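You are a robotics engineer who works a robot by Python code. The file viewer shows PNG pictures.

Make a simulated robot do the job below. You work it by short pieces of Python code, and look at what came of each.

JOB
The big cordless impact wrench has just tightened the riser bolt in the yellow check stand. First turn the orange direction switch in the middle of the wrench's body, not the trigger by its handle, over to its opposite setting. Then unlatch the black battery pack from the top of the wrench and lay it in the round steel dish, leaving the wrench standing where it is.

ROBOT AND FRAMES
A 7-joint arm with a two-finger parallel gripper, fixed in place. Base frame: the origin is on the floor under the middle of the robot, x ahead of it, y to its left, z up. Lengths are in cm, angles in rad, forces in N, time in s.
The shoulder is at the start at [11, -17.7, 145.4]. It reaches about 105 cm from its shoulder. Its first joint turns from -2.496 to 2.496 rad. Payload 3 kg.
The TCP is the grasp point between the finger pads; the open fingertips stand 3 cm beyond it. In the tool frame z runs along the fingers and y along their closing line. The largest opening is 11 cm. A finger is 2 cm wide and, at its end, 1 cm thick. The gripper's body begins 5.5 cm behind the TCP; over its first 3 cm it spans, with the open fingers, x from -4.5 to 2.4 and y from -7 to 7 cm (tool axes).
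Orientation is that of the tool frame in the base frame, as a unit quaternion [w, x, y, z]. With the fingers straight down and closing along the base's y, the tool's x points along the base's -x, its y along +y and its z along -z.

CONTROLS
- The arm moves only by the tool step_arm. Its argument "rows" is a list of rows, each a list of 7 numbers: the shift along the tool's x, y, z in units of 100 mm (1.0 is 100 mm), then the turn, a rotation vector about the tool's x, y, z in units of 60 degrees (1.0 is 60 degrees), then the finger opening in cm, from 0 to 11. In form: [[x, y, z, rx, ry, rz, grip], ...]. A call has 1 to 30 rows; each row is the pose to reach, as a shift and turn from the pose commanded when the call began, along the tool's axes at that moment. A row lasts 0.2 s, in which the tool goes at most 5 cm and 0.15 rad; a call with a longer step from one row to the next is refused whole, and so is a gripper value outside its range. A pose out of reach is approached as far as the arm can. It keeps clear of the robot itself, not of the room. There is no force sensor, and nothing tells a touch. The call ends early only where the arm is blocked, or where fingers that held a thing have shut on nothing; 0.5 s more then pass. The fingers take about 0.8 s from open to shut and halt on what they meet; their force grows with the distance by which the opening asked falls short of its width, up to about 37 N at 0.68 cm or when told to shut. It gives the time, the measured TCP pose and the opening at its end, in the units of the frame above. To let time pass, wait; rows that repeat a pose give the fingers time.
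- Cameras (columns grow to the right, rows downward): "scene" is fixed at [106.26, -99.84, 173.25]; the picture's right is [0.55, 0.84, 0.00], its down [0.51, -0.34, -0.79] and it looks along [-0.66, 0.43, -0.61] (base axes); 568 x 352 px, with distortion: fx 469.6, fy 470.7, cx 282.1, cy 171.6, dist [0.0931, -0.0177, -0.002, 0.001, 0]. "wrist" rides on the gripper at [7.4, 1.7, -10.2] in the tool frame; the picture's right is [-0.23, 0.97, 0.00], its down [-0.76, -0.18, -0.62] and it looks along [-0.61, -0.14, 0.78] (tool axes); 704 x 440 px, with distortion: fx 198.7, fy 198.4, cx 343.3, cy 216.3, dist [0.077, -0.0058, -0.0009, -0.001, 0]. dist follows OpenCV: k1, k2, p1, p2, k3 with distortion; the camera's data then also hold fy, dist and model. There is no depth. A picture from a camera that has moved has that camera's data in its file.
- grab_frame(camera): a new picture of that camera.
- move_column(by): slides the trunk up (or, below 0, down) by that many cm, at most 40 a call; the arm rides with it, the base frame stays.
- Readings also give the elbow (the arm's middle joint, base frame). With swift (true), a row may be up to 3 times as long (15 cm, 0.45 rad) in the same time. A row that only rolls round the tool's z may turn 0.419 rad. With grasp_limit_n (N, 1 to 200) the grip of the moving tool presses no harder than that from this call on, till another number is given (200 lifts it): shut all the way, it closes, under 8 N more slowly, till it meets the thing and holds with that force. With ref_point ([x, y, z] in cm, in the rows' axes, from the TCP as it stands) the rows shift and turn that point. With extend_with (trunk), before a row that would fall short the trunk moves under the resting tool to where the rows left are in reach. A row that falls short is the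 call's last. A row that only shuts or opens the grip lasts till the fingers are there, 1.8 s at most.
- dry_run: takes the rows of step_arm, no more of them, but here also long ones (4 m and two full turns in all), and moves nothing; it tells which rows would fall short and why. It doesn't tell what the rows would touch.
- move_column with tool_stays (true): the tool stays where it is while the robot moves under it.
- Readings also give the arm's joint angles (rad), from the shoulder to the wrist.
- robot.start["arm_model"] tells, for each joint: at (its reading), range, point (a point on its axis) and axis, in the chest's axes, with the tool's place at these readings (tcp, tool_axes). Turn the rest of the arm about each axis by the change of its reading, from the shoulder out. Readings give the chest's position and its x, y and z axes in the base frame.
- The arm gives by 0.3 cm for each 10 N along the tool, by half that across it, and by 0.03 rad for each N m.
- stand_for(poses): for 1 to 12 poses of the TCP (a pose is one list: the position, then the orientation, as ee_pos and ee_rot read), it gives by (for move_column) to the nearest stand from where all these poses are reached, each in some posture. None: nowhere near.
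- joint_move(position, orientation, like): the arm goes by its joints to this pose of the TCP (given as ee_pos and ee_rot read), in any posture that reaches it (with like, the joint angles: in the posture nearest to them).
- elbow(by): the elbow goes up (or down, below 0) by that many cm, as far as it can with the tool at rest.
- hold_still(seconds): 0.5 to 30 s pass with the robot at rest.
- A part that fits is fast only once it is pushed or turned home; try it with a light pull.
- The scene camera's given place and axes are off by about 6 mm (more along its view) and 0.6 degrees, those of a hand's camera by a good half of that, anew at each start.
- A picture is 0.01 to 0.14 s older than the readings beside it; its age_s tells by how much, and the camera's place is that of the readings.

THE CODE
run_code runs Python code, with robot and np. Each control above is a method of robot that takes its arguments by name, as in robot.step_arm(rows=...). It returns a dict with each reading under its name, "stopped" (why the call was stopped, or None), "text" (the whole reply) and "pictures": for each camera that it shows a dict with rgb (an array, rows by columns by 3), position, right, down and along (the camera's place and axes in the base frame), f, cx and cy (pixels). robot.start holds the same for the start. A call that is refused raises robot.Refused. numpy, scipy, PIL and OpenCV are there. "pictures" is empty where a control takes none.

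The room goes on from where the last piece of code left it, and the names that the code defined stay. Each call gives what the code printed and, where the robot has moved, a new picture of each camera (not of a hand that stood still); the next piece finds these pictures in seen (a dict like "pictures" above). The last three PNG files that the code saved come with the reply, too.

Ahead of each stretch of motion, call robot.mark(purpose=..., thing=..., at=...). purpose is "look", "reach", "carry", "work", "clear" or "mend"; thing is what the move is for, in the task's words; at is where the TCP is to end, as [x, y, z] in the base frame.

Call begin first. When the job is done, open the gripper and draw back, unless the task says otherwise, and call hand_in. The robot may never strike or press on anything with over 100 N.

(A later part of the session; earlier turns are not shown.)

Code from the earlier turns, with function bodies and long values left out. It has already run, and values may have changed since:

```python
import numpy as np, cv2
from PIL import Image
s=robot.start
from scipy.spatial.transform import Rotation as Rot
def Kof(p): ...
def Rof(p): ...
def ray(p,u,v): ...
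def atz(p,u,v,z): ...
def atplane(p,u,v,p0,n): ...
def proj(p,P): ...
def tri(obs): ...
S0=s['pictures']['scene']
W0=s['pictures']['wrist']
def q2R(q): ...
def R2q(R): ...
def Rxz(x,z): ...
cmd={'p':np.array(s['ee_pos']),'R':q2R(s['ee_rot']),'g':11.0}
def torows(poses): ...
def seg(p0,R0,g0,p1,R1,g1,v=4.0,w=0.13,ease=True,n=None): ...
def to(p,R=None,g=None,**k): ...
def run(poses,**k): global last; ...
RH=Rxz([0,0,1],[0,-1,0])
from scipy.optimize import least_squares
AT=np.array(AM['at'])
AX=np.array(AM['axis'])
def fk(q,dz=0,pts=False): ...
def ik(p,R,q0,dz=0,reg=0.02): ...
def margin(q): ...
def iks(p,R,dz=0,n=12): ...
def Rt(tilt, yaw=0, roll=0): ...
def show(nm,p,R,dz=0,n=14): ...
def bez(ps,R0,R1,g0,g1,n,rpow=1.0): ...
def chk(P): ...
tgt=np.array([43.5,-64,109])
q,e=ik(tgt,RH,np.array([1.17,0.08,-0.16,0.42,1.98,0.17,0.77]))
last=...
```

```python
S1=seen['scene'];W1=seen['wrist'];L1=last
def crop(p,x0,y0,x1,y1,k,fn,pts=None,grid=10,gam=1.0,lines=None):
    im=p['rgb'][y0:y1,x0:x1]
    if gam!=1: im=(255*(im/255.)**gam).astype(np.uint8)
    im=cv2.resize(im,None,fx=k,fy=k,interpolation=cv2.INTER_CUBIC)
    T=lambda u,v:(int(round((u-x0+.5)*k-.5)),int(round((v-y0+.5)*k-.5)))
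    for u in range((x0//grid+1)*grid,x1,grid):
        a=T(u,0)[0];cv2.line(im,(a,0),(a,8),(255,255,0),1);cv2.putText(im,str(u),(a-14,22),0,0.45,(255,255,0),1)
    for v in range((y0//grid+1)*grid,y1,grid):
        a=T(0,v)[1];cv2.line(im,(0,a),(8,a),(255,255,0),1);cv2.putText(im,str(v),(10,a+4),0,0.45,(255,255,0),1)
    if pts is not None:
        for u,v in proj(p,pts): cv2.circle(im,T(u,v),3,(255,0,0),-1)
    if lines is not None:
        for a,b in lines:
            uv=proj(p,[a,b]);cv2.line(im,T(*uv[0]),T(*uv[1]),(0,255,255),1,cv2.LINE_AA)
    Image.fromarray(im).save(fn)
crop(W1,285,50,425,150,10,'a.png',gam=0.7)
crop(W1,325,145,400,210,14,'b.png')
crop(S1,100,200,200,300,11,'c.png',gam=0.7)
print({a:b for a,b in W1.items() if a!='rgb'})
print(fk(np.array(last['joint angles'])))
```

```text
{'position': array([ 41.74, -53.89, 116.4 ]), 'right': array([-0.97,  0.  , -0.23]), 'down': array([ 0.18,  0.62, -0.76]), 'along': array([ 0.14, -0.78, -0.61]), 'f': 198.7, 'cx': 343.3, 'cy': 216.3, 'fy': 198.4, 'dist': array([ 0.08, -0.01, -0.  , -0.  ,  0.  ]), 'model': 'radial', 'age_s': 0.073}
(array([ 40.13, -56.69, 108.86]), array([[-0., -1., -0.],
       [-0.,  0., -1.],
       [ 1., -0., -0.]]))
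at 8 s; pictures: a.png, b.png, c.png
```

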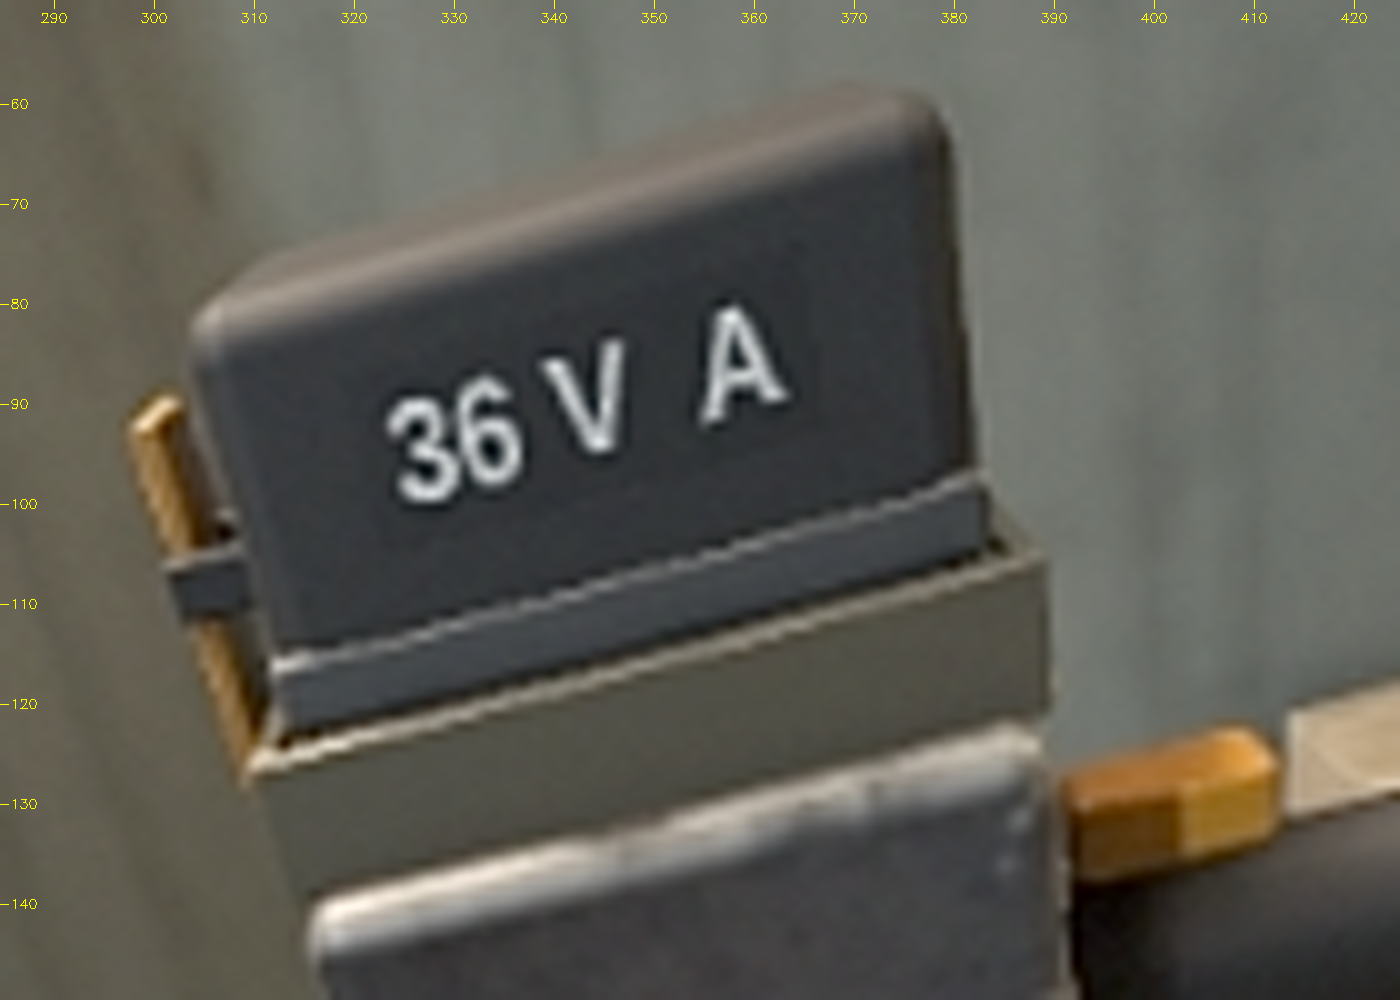

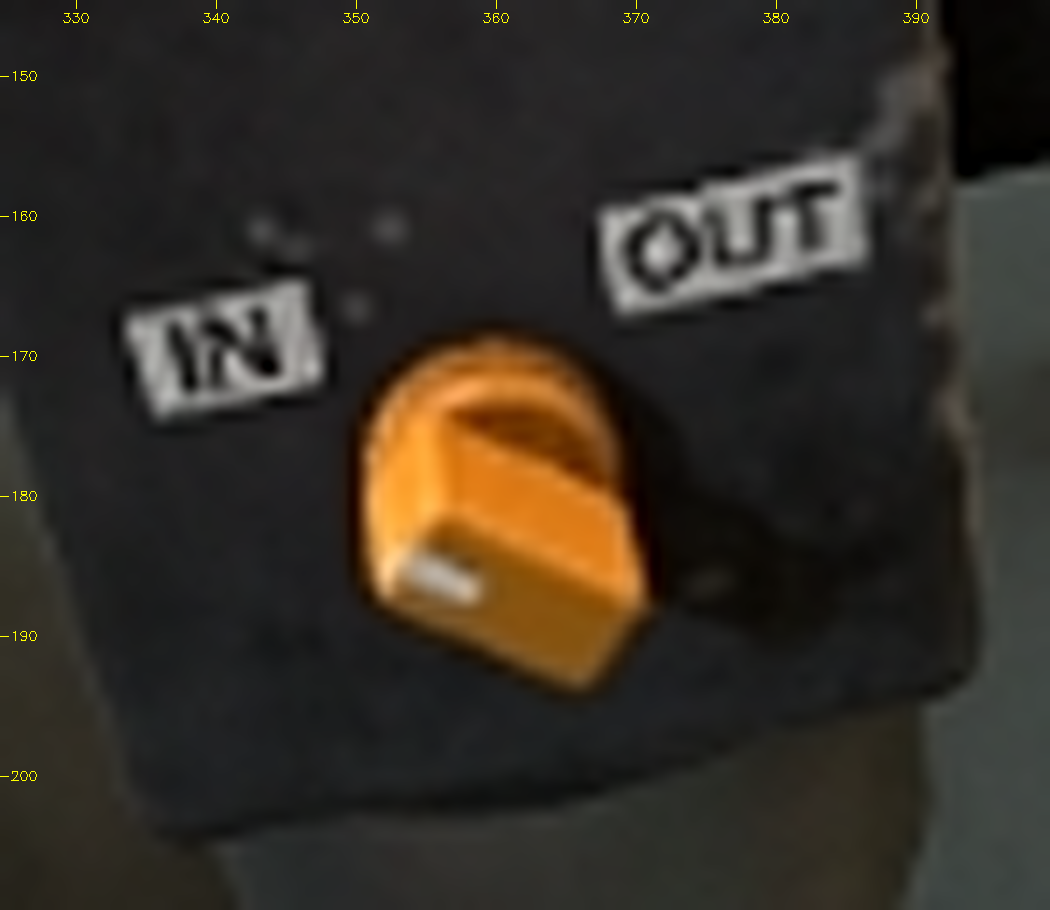

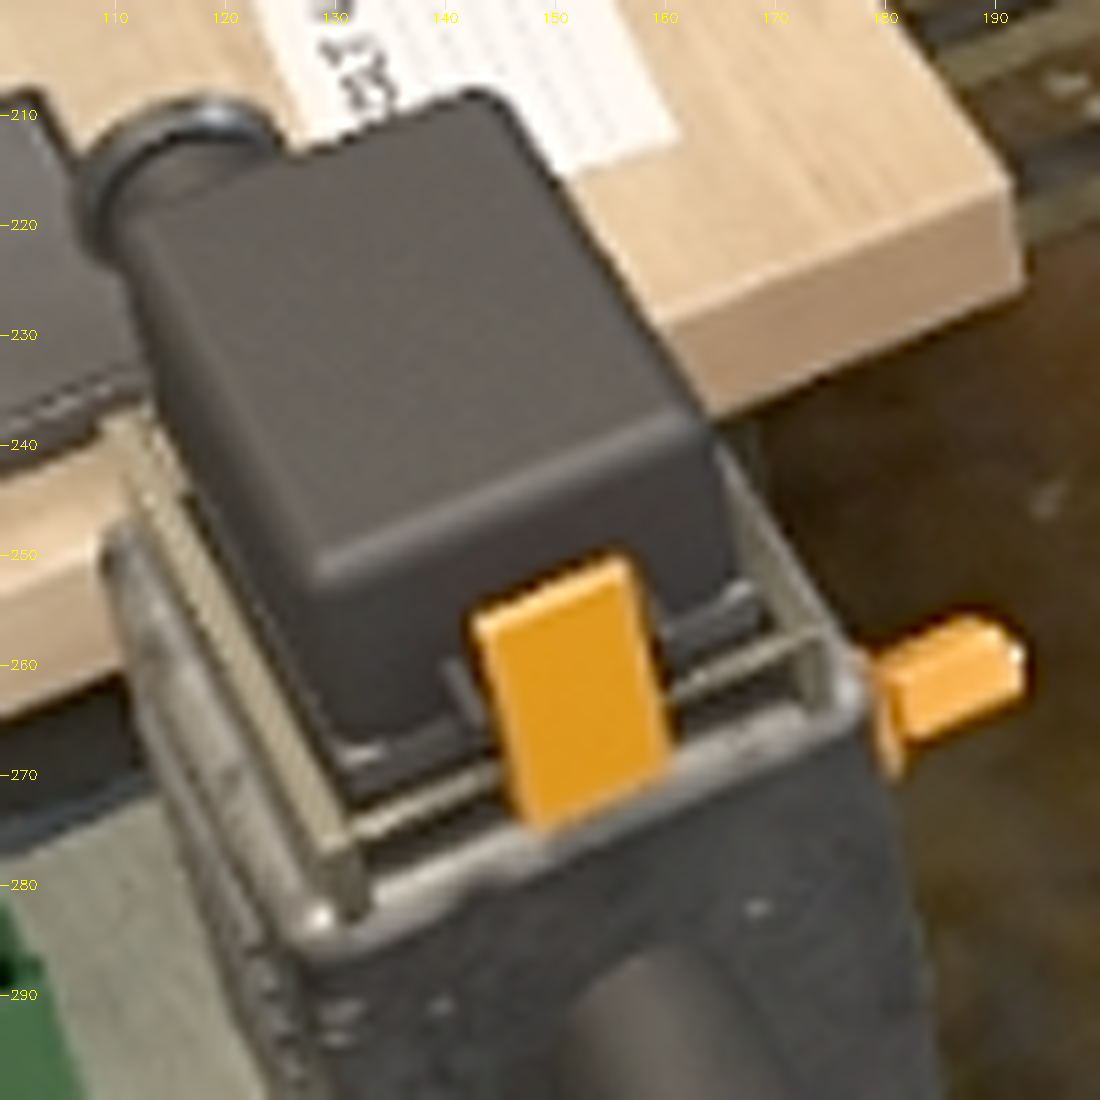

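```python
for nm,w,sc in [('tab top',(297.8,92.5),(156.5,251.5)),('socket',(309.8,126.3),(174.5,257)),('band',(312,116.2),(168,253.3)),('dot',(353.7,184.7),(191.7,259)),('bat corner',(305,81.5),(162,238.5)),('bat corner2',(378,60.5),(144.5,208))]:
    print(nm,tri([(W1,*w),(S1,*sc)]))
crop(W1,440,90,704,300,5,'a.png',grid=20)
crop(S1,30,135,200,275,8,'b.png')
crop(S1,215,135,335,245,9,'c.png')
```

```text
tab top (array([ 48.84, -87.41, 113.6 ]), [0.016373465024063005, 0.016373465024072564])
socket (array([ 48.1 , -84.46, 109.74]), [0.0032390850533316915, 0.0032390850533326686])
band (array([ 47.54, -85.3 , 110.72]), [0.021486753346135975, 0.021486753346096166])
dot (array([ 43.43, -79.88, 101.8 ]), [0.1655034459314444, 0.1655034459314401])
bat corner (array([ 47.23, -85.73, 114.53]), [0.13032278001665817, 0.13032278001662884])
bat corner2 (array([ 37.84, -85.37, 114.35]), [0.1879048456701433, 0.18790484567017496])
at 8 s; pictures: a.png, b.png, c.png
```

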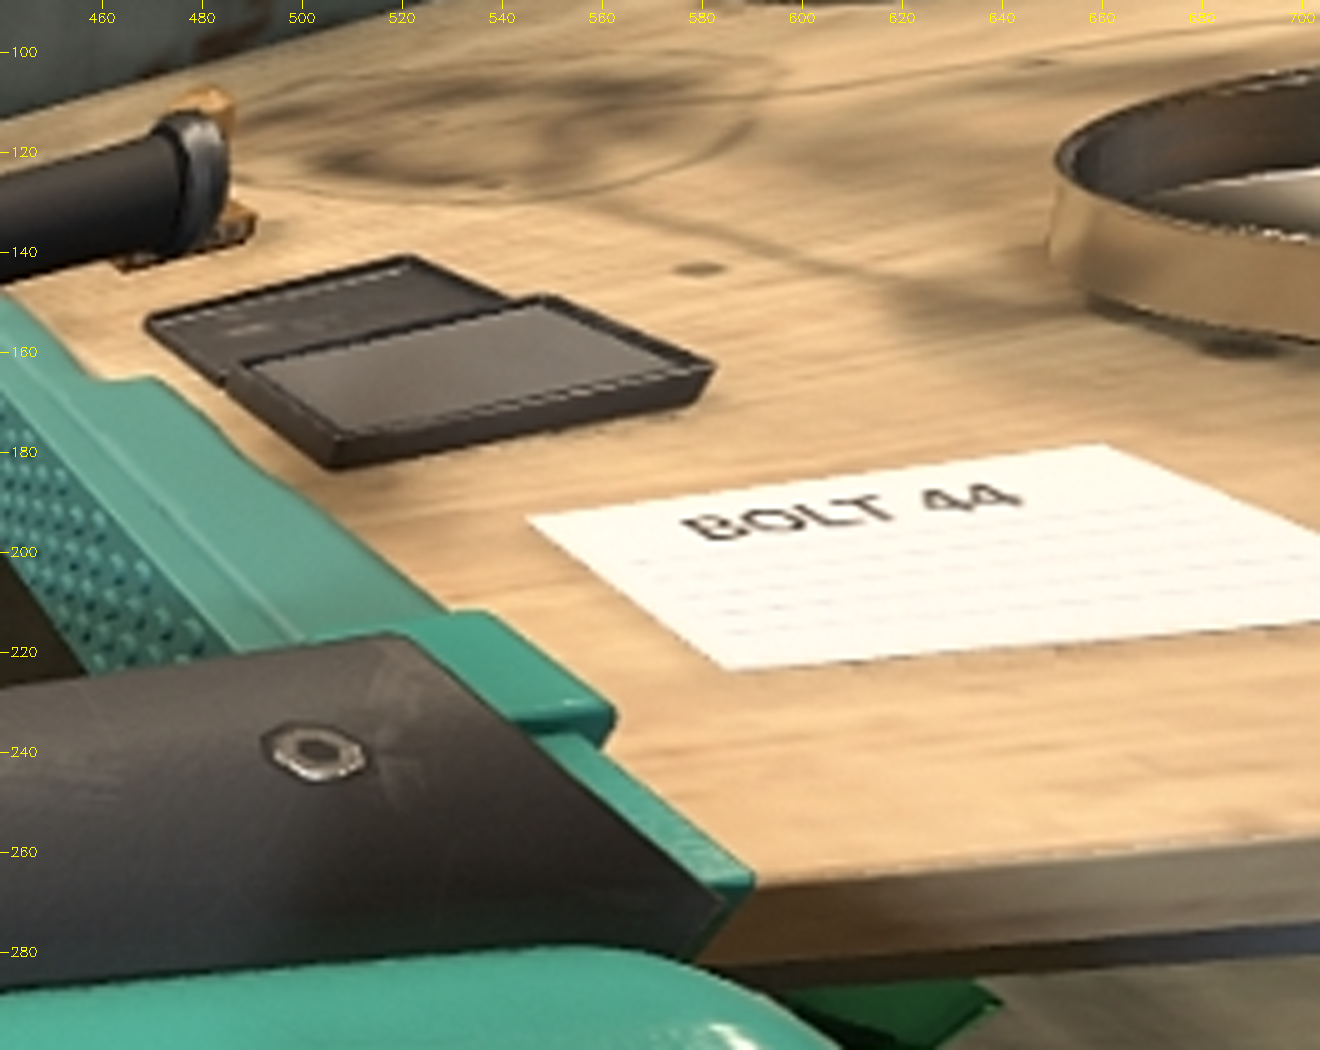

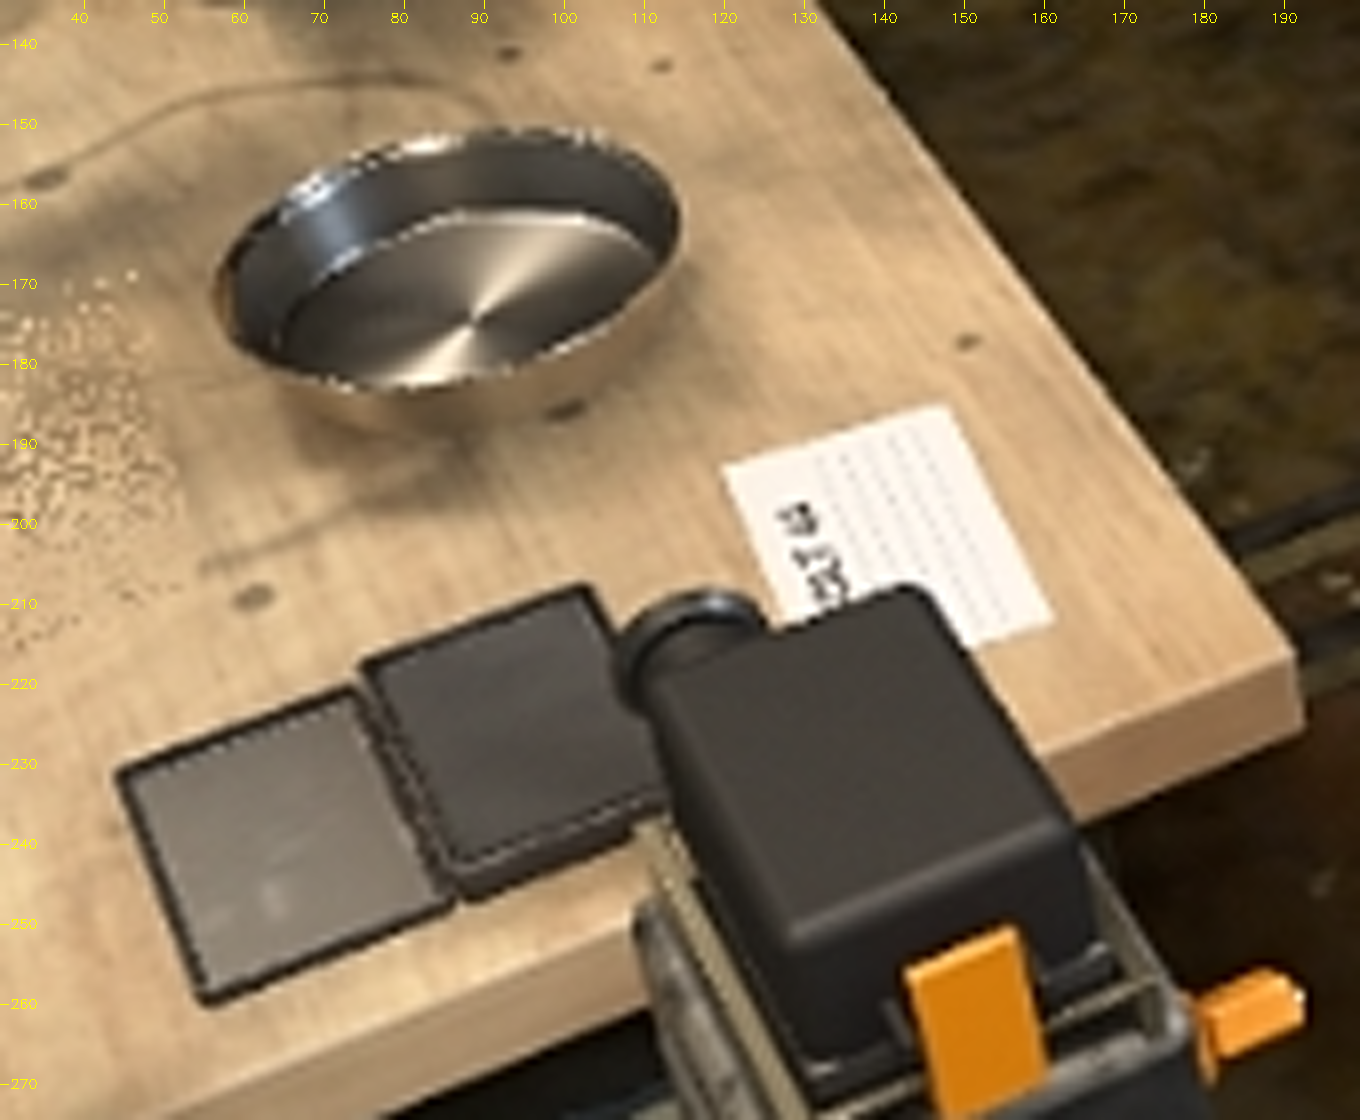

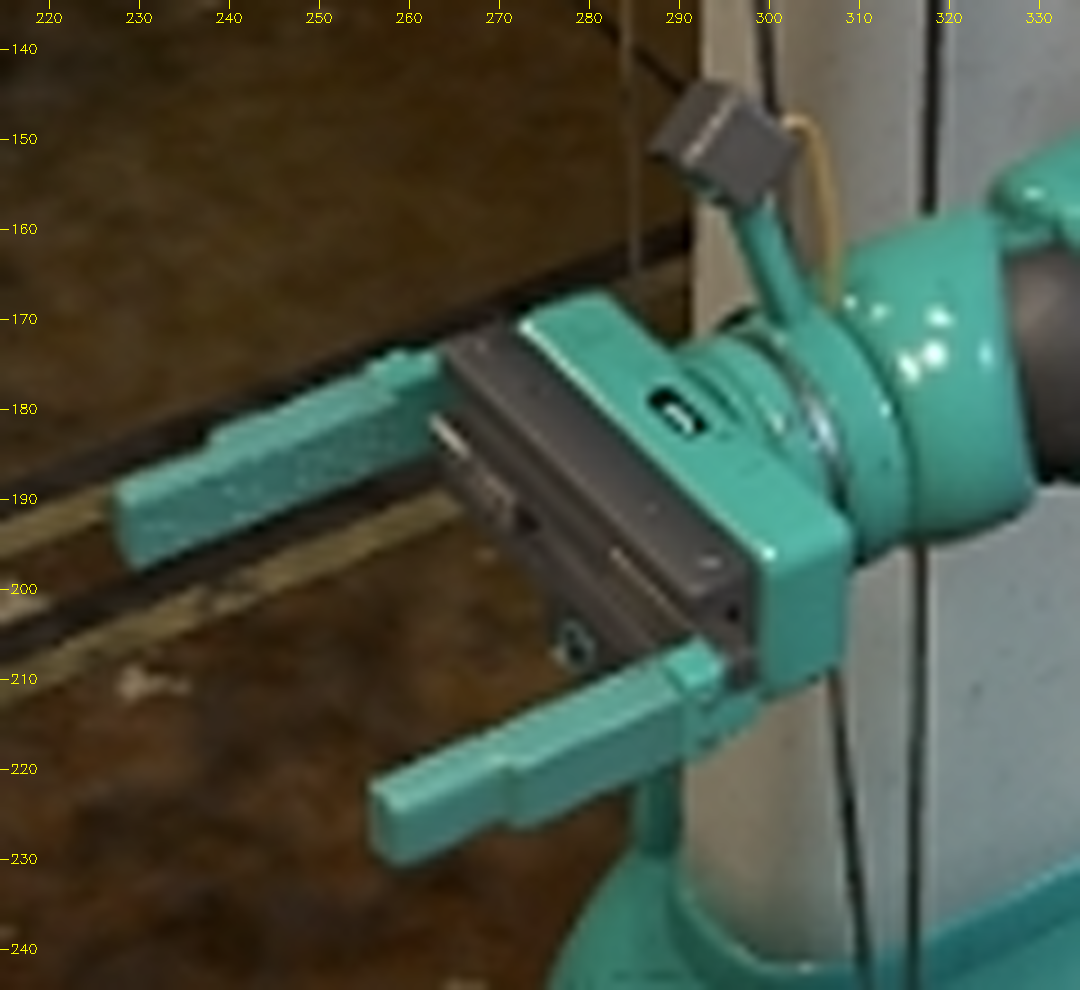

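```python
for nm,w,sc in [('paper1',(660.5,178),(119.5,192.7)),('paper2',(585,223.5),(161.3,212.3)),('knot',(579.5,143.3),(61.2,209)),('pad',(583,162.5),(103.3,207.2)),('lid',(521.5,140),(43.5,231)),('lid2',(467.5,154),(55,260.5)),('knot2',(647,102),(34.8,157))]:
    print(nm,tri([(W1,*w),(S1,*sc)]))
c=np.array([atplane(W1,u,v,[0,-79.9,0],np.array([0,1.,0])) for u,v in [(351.5,187.3),(356.8,181.8),(370.7,188.2),(366,194)]]);print(c,c.mean(0))
d=(c[0]+c[1]-c[2]-c[3])/2;print(d,np.linalg.norm(d),np.degrees(np.arctan2(d[0],d[2])))
for nm,(u,v) in [('IN',(340.6,169.5)),('OUT',(377,161.3)),('disc',(360,177.5))]:print(nm,atplane(W1,u,v,[0,-83.3,0],np.array([0,1.,0])))
Rm=q2R(last['ee_rot']);pm=np.array(last['ee_pos'])
tips=np.array([[x,y,3] for x in(1,-1) for y in (-6.5,-5.5,5.5,6.5)])
print(proj(S1,pm+Rm.apply(tips)));print(proj(W1,pm+Rm.apply(tips)))
sw=c.mean(0)
P1=to([sw[0],-73.5,sw[2]],Rt(0,0,-45),4.5,v=3,w=0.13)
P2=seg(*P1[-1],[sw[0],-79.3,sw[2]],Rt(0,0,-45),4.5)
P3=seg(*P2[-1],[sw[0],-79.3,sw[2]],Rt(0,0,45),4.5,w=0.3)
print(len(P1),len(P2),len(P3));print(robot.dry_run(rows=torows(P1+P2+P3))['text'])
```

```text
paper1 (array([  0.26, -82.79,  89.94]), [0.02194101781347955, 0.021941017813473886])
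paper2 (array([ 13.66, -76.39,  89.78]), [0.011382612997356201, 0.011382612997351448])
knot (array([ -1.39, -97.17,  89.93]), [0.05089778706935421, 0.05089778706933601])
pad (array([  5.44, -88.32,  91.39]), [0.050148820066905325, 0.05014882006689477])
lid (array([   5.48, -102.53,   90.79]), [0.005210285062681505, 0.005210285062683084])
lid2 (array([  16.49, -102.46,   90.49]), [0.04098481957590119, 0.04098481957591176])
knot2 (array([-12.31, -98.65,  96.73]), [3.033727099080502, 3.03372709908052])
[[ 43.97 -79.9  101.31]
 [ 43.02 -79.9  102.03]
 [ 41.2  -79.9  100.47]
 [ 42.04 -79.9   99.63]] [ 42.56 -79.9  100.86]
[1.87 0.   1.61] 2.4719184147160442 49.228775715407195
IN [ 45.27 -83.3  102.9 ]
OUT [ 39.49 -83.3  102.88]
disc [ 42.53 -83.3  100.8 ]
[[264.04 223.95]
 [261.34 220.9 ]
 [234.05 190.14]
 [231.76 187.57]
 [264.31 231.41]
 [261.64 228.35]
 [234.66 197.42]
 [232.4  194.83]]
[[254.04 191.54]
 [266.48 189.01]
 [416.88 156.33]
 [432.77 152.65]
 [266.64 212.04]
 [278.15 209.82]
 [416.8  182.22]
 [431.28 179.25]]
8 2 7
every row is in reach
at 8 s; pictures: scene, wrist
```

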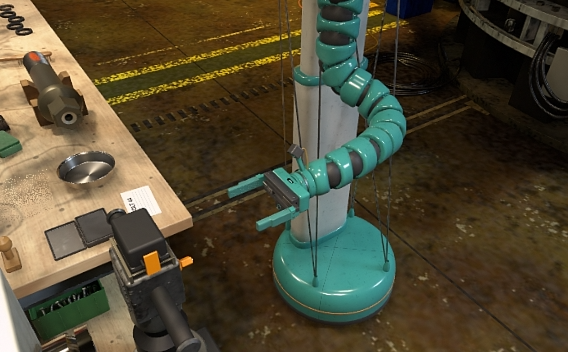

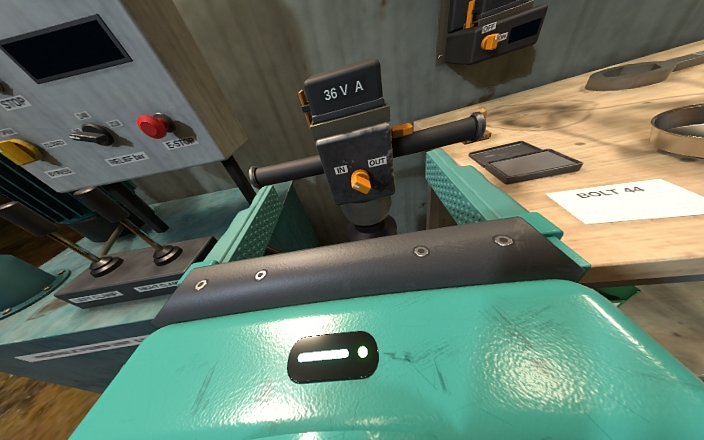

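```python
crop(W0,230,170,310,250,12,'a.png',gam=0.6)
crop(W0,410,135,490,215,12,'b.png',gam=0.6)
crop(S0,460,115,540,195,12,'c.png',gam=0.8)
```

```text
at 8 s; pictures: a.png, b.png, c.png
```

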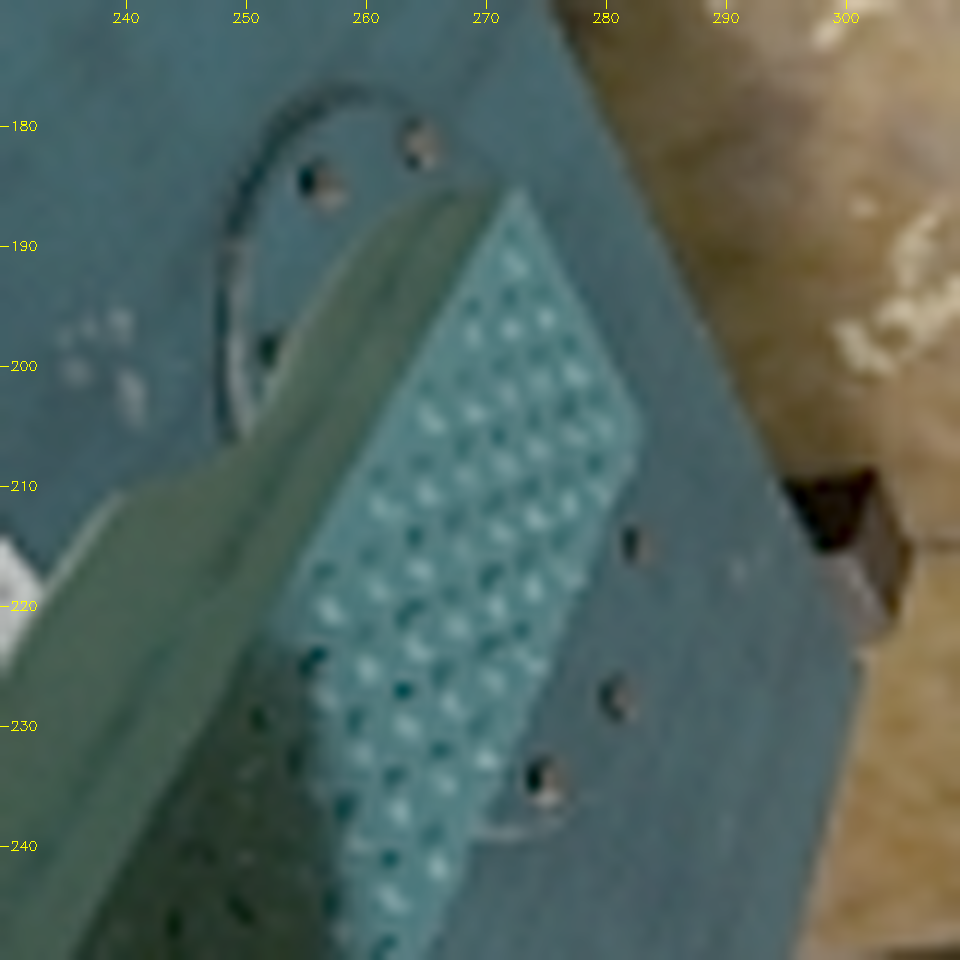

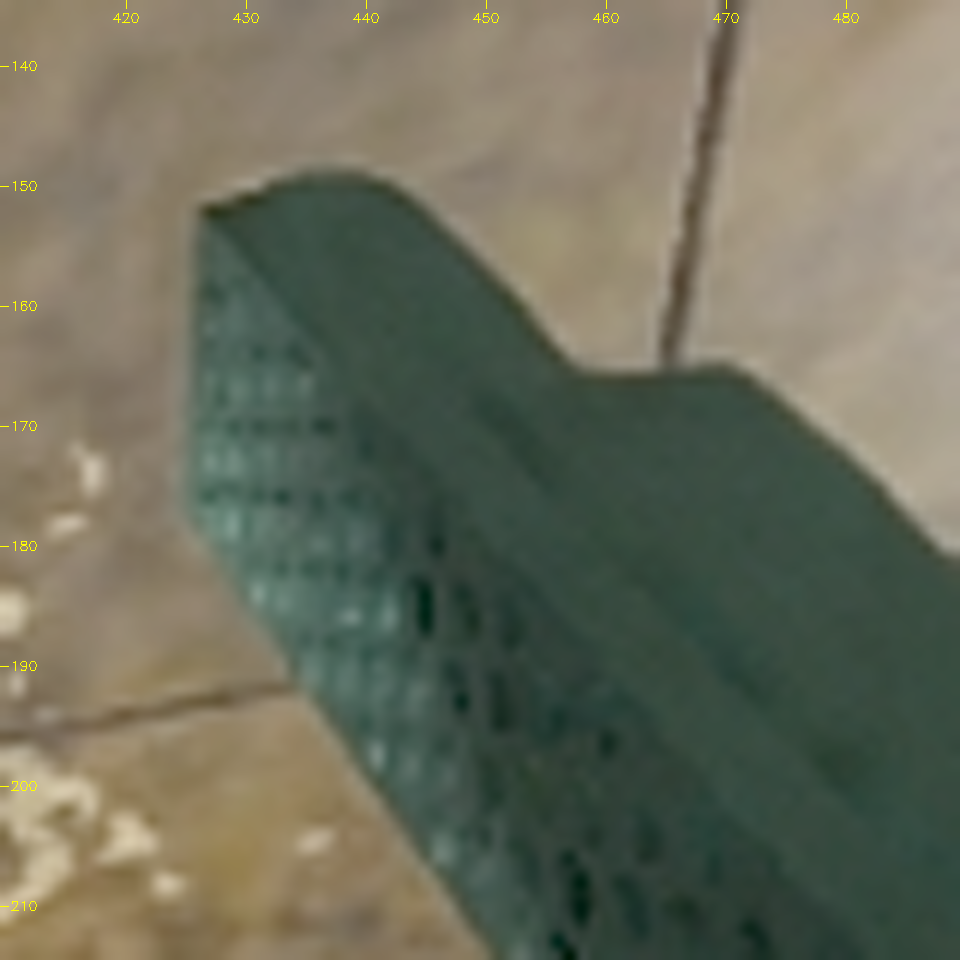

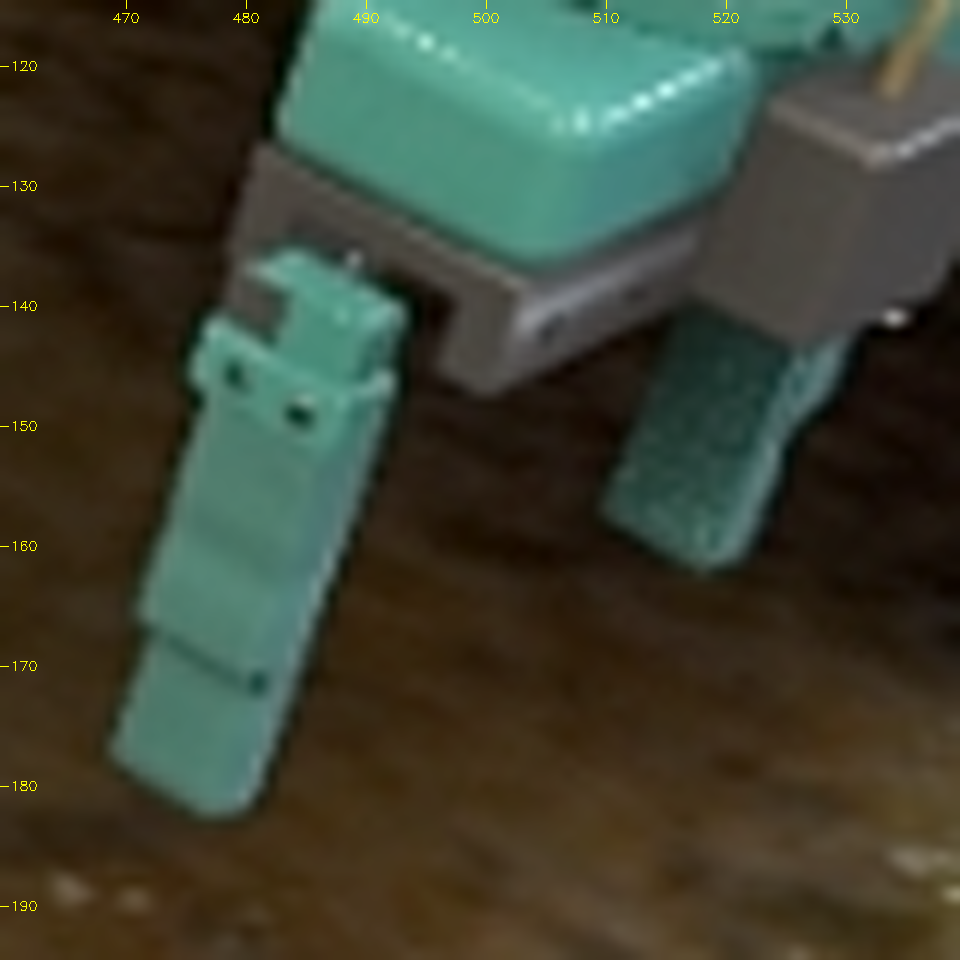

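```python
crop(W1,230,170,310,250,12,'a.png',gam=0.8)
crop(W1,410,135,490,215,12,'b.png',gam=0.8)
crop(S1,220,175,290,240,15,'c.png',gam=0.8)
```

```text
at 8 s; pictures: a.png, b.png, c.png
```

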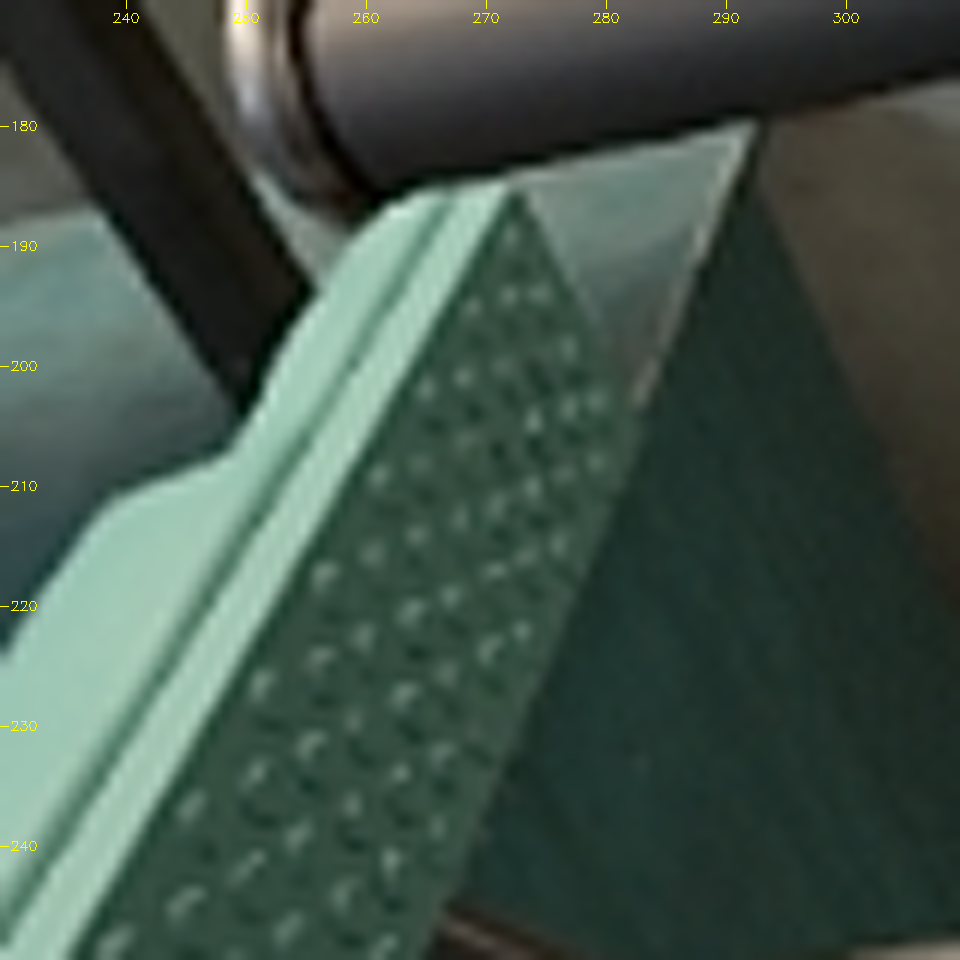

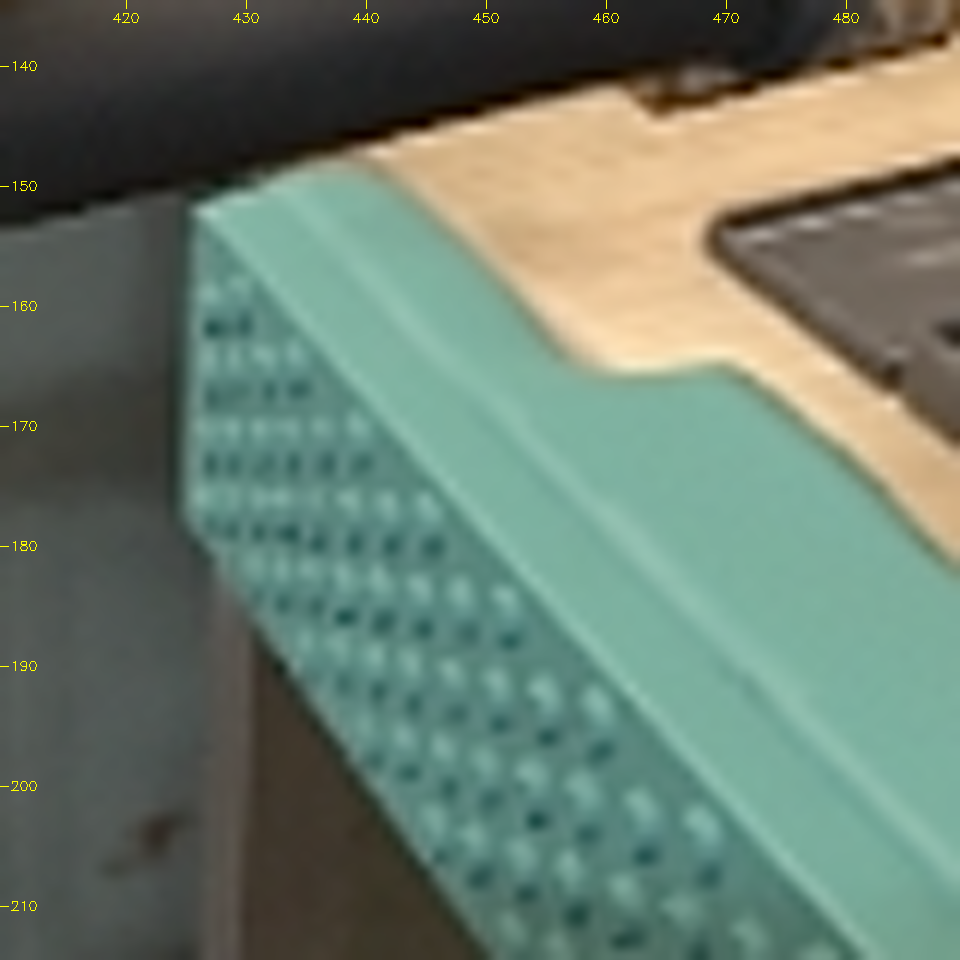

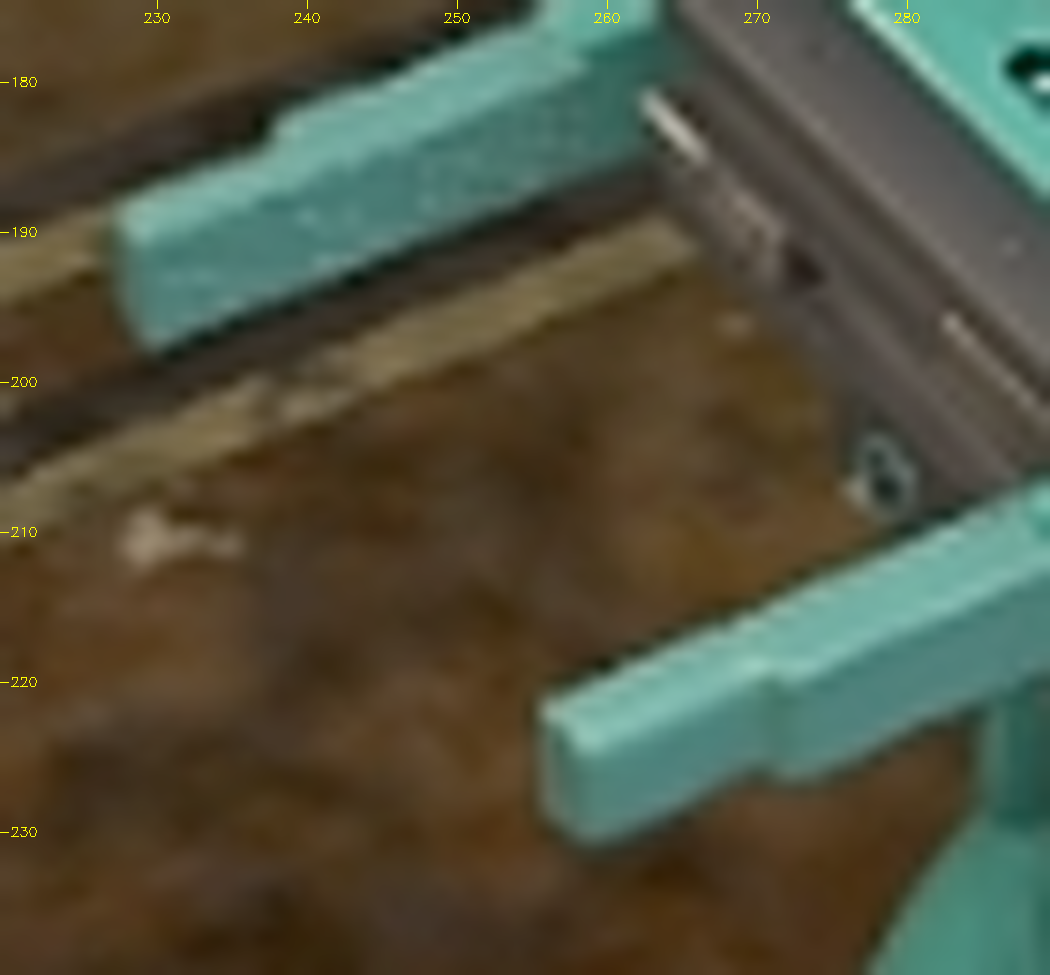

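```python
views={'S0':(S0,s),'W0':(W0,s),'S1':(S1,L1),'W1':(W1,L1)}
def corr(p,x):
    q=dict(p);R=Rof(p);q['position']=np.array(p['position'])+R@x[:3];R2=R@cv2.Rodrigues(np.array(x[3:6]))[0]
    q['right'],q['down'],q['along']=R2.T;return q
h=5.49
toolobs=[('W1',(1,-h,3),(272.7,184.5)),('W1',(-1,-h,3),(283.7,205)),('W1',(1,h,3),(425.7,151.7)),('W1',(-1,h,3),(424.7,177.8)),
('S1',(1,h,3),(228.5,191)),('S1',(-1,h,3),(229.3,198.3)),('S1',(1,-h,3),(255.3,221.5)),('S0',(1,h,3),(509.3,157.8)),('S0',(-1,h,3),(518,162.7)),('S0',(-1,-h,3),(480.3,181.7))]
lineobs=[('W1',(1,-h),(235.5,249.5)),('W1',(-1,-h),(264.3,249.5)),('W1',(1,h),(481.3,214.5)),('W1',(-1,h),(450.5,214.5))]
obs={'tab':{'W1':(297.8,92.5),'S1':(156.5,251.5)},'socket':{'W1':(309.8,126.3),'S1':(174.5,257)},'band':{'W1':(312,116.2),'S1':(168,253.3)},'dot':{'W1':(353.7,184.7),'S1':(191.7,259)},
'paper1':{'W1':(660.5,178),'S1':(119.5,192.7)},'paper2':{'W1':(585,223.5),'S1':(161.3,212.3)},'knot':{'W1':(579.5,143.3),'S1':(61.2,209)},'pad':{'W1':(583,162.5),'S1':(103.3,207.2)},'lid':{'W1':(521.5,140),'S1':(43.5,231)}}
def ba(verbose=True):
    global C,X,xx
    names=[n for n in obs if len(obs[n])>1]
    X0=[tri([(views[v][0],*uv) for v,uv in obs[n].items()])[0] for n in names]
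    def cams(x): return {v:corr(views[v][0],x[:6] if v[0]=='S' else x[6:12]) for v in views}
    def tw(v,P): r=views[v][1];return np.array(r['ee_pos'])+q2R(r['ee_rot']).apply(P)
    def f(x):
        C=cams(x);r=list(x[:3]/[.6,.6,.9])+list(x[3:6]/0.0105)+list(x[6:9]/[.35,.35,.5])+list(x[9:12]/0.006)
        for v,P,uv in toolobs: r+=list((proj(C[v],tw(v,P))[0]-uv)/0.6)
        for v,P,uv in lineobs:
            o,d=ray(C[v],*uv);a=tw(v,(*P,3));b=tw(v,(*P,0));n=np.cross(a-o,b-o);n/=np.linalg.norm(n);r.append(d@n*199/0.6)
        for i,n in enumerate(names):
            for v,uv in obs[n].items(): r+=list((proj(C[v],x[12+3*i:15+3*i])[0]-uv)/0.7)
        return np.array(r)
    res=least_squares(f,np.r_[np.zeros(12),np.ravel(X0)],loss='soft_l1',f_scale=2.0);xx=res.x;C=cams(xx)
    X={n:xx[12+3*i:15+3*i] for i,n in enumerate(names)}
    if verbose:
        print('scene',xx[:3],np.degrees(xx[3:6]),'wrist',xx[6:9],np.degrees(xx[9:12]))
        print('tool res',res.fun[12:12+2*len(toolobs)+len(lineobs)]*0.6)
        for n in names: print(n,X[n],{v:np.round(proj(C[v],X[n])[0]-uv,1).tolist() for v,uv in obs[n].items()})
ba()
ey=np.array([0,1.,0])
c=np.array([atplane(C['W1'],u,v,X['dot'],ey) for u,v in [(351.5,187.3),(356.8,181.8),(370.7,188.2),(366,194)]]);print(c,c.mean(0))
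d=(c[0]+c[1]-c[2]-c[3])/2;print(d,np.linalg.norm(d),np.degrees(np.arctan2(d[0],d[2])))
print('band far end',atplane(C['W1'],383.2,97.3,X['band'],ey),'socket far',atplane(C['W1'],389.2,105.5,X['socket'],ey))
```

```text
scene [ 0.37 -0.11 -1.42] [ 0.11  0.52 -0.35] wrist [-0.51  0.31  0.18] [ 0.02  0.07 -0.28]
tool res [-0.15 -0.3   0.06  0.63  0.03 -0.59  0.01  0.1   0.07  0.02 -0.16 -0.1
 -0.13 -0.05 -0.3  -0.07  0.02  0.03  0.54  0.03 -0.36  0.99  0.07 -0.65]
tab [ 49.31 -86.68 113.43] {'W1': [0.2, -0.2], 'S1': [0.2, 0.3]}
socket [ 48.59 -83.67 109.65] {'W1': [-0.1, 0.1], 'S1': [-0.2, -0.2]}
band [ 48.03 -84.53 110.62] {'W1': [-0.1, 0.1], 'S1': [-0.1, -0.2]}
dot [ 44.05 -79.04 101.92] {'W1': [0.1, -0.1], 'S1': [0.2, 0.2]}
paper1 [  2.04 -81.95  90.75] {'W1': [0.0, -0.1], 'S1': [0.0, 0.2]}
paper2 [ 15.22 -75.56  90.69] {'W1': [-0.0, 0.1], 'S1': [-0.1, -0.2]}
knot [  0.14 -96.27  90.49] {'W1': [0.1, -0.2], 'S1': [0.1, 0.3]}
pad [  6.9  -87.45  92.02] {'W1': [-0.0, 0.1], 'S1': [-0.0, -0.2]}
lid [   6.72 -101.65   91.22] {'W1': [-0.1, 0.1], 'S1': [-0.1, -0.2]}
[[ 44.46 -79.04 101.56]
 [ 43.55 -79.04 102.26]
 [ 41.77 -79.04 100.77]
 [ 42.59 -79.04  99.95]] [ 43.09 -79.04 101.14]
[1.82 0.   1.55] 2.392362681315392 49.54406126170342
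band far end [ 38.18 -84.53 110.58] socket far [ 37.62 -83.67 109.65]
at 8 s; pictures: none, as the robot has not moved
```

```python
P1=to([43.1,-73,101.1],Rt(0,0,-49.5),4.5,v=3,w=0.14)
P2=seg(*P1[-1],[43.1,-78.3,101.1],Rt(0,0,-49.5),4.5)
P3=seg(*P2[-1],[43.1,-78.3,101.1],Rt(0,0,50),4.5,w=0.3)
t=robot.dry_run(rows=torows(P1+P2+P3))['text'];print(t,chk(P1))
if 'every row' in t:
    robot.mark(purpose='reach',thing='orange direction switch',at=[43.1,-78.3,101.1])
    run(P1)
```

```text
every row is in reach (np.float64(1.85), 0.133)
time_s: 10.2
ee_pos: [43.25, -73.02, 101.42]
ee_rot: [0.662, 0.665, -0.243, 0.246]
gripper_width: 4.47
joint angles: [1.292, 0.066, -0.44, 0.33, -2.354, -0.155, -2.519]
elbow: [34.23, -29.54, 100.82]
joints allow a turn about the tool's z of: [5.76, -0.698]
trunk travel left (down, up): [-76.1, 12.9]
chest position: [0.05, -0.23, 137.11]
chest axes: [[1.0, 0.0, -0.0011], [0.0, 1.0, 0.0022], [0.0011, -0.0022, 1.0]]
err [ 0.15 -0.02  0.32] [0.14 0.04 0.31]
at 10 s; pictures: scene, wrist
```

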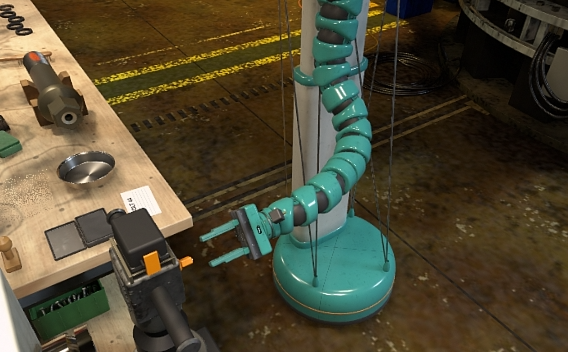

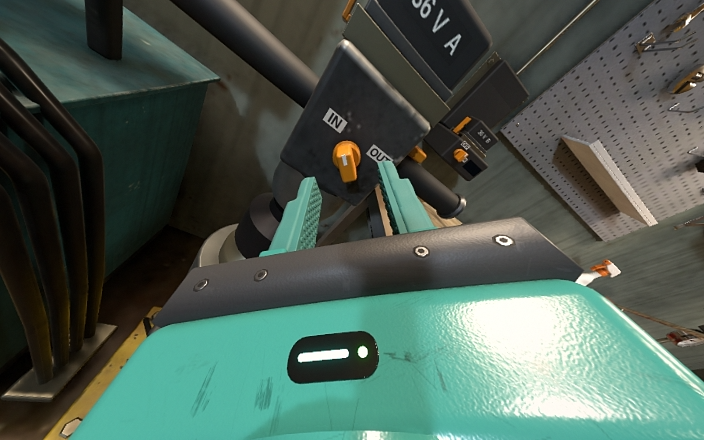

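```python
S2=seen['scene'];W2=seen['wrist'];L2=last;views['S2']=(S2,L2);views['W2']=(W2,L2)
crop(W2,300,100,400,205,11,'a.png')
crop(W2,330,0,510,140,7,'b.png',gam=0.7)
crop(S2,170,215,260,280,14,'c.png')
```

```text
at 10 s; pictures: a.png, b.png, c.png
```

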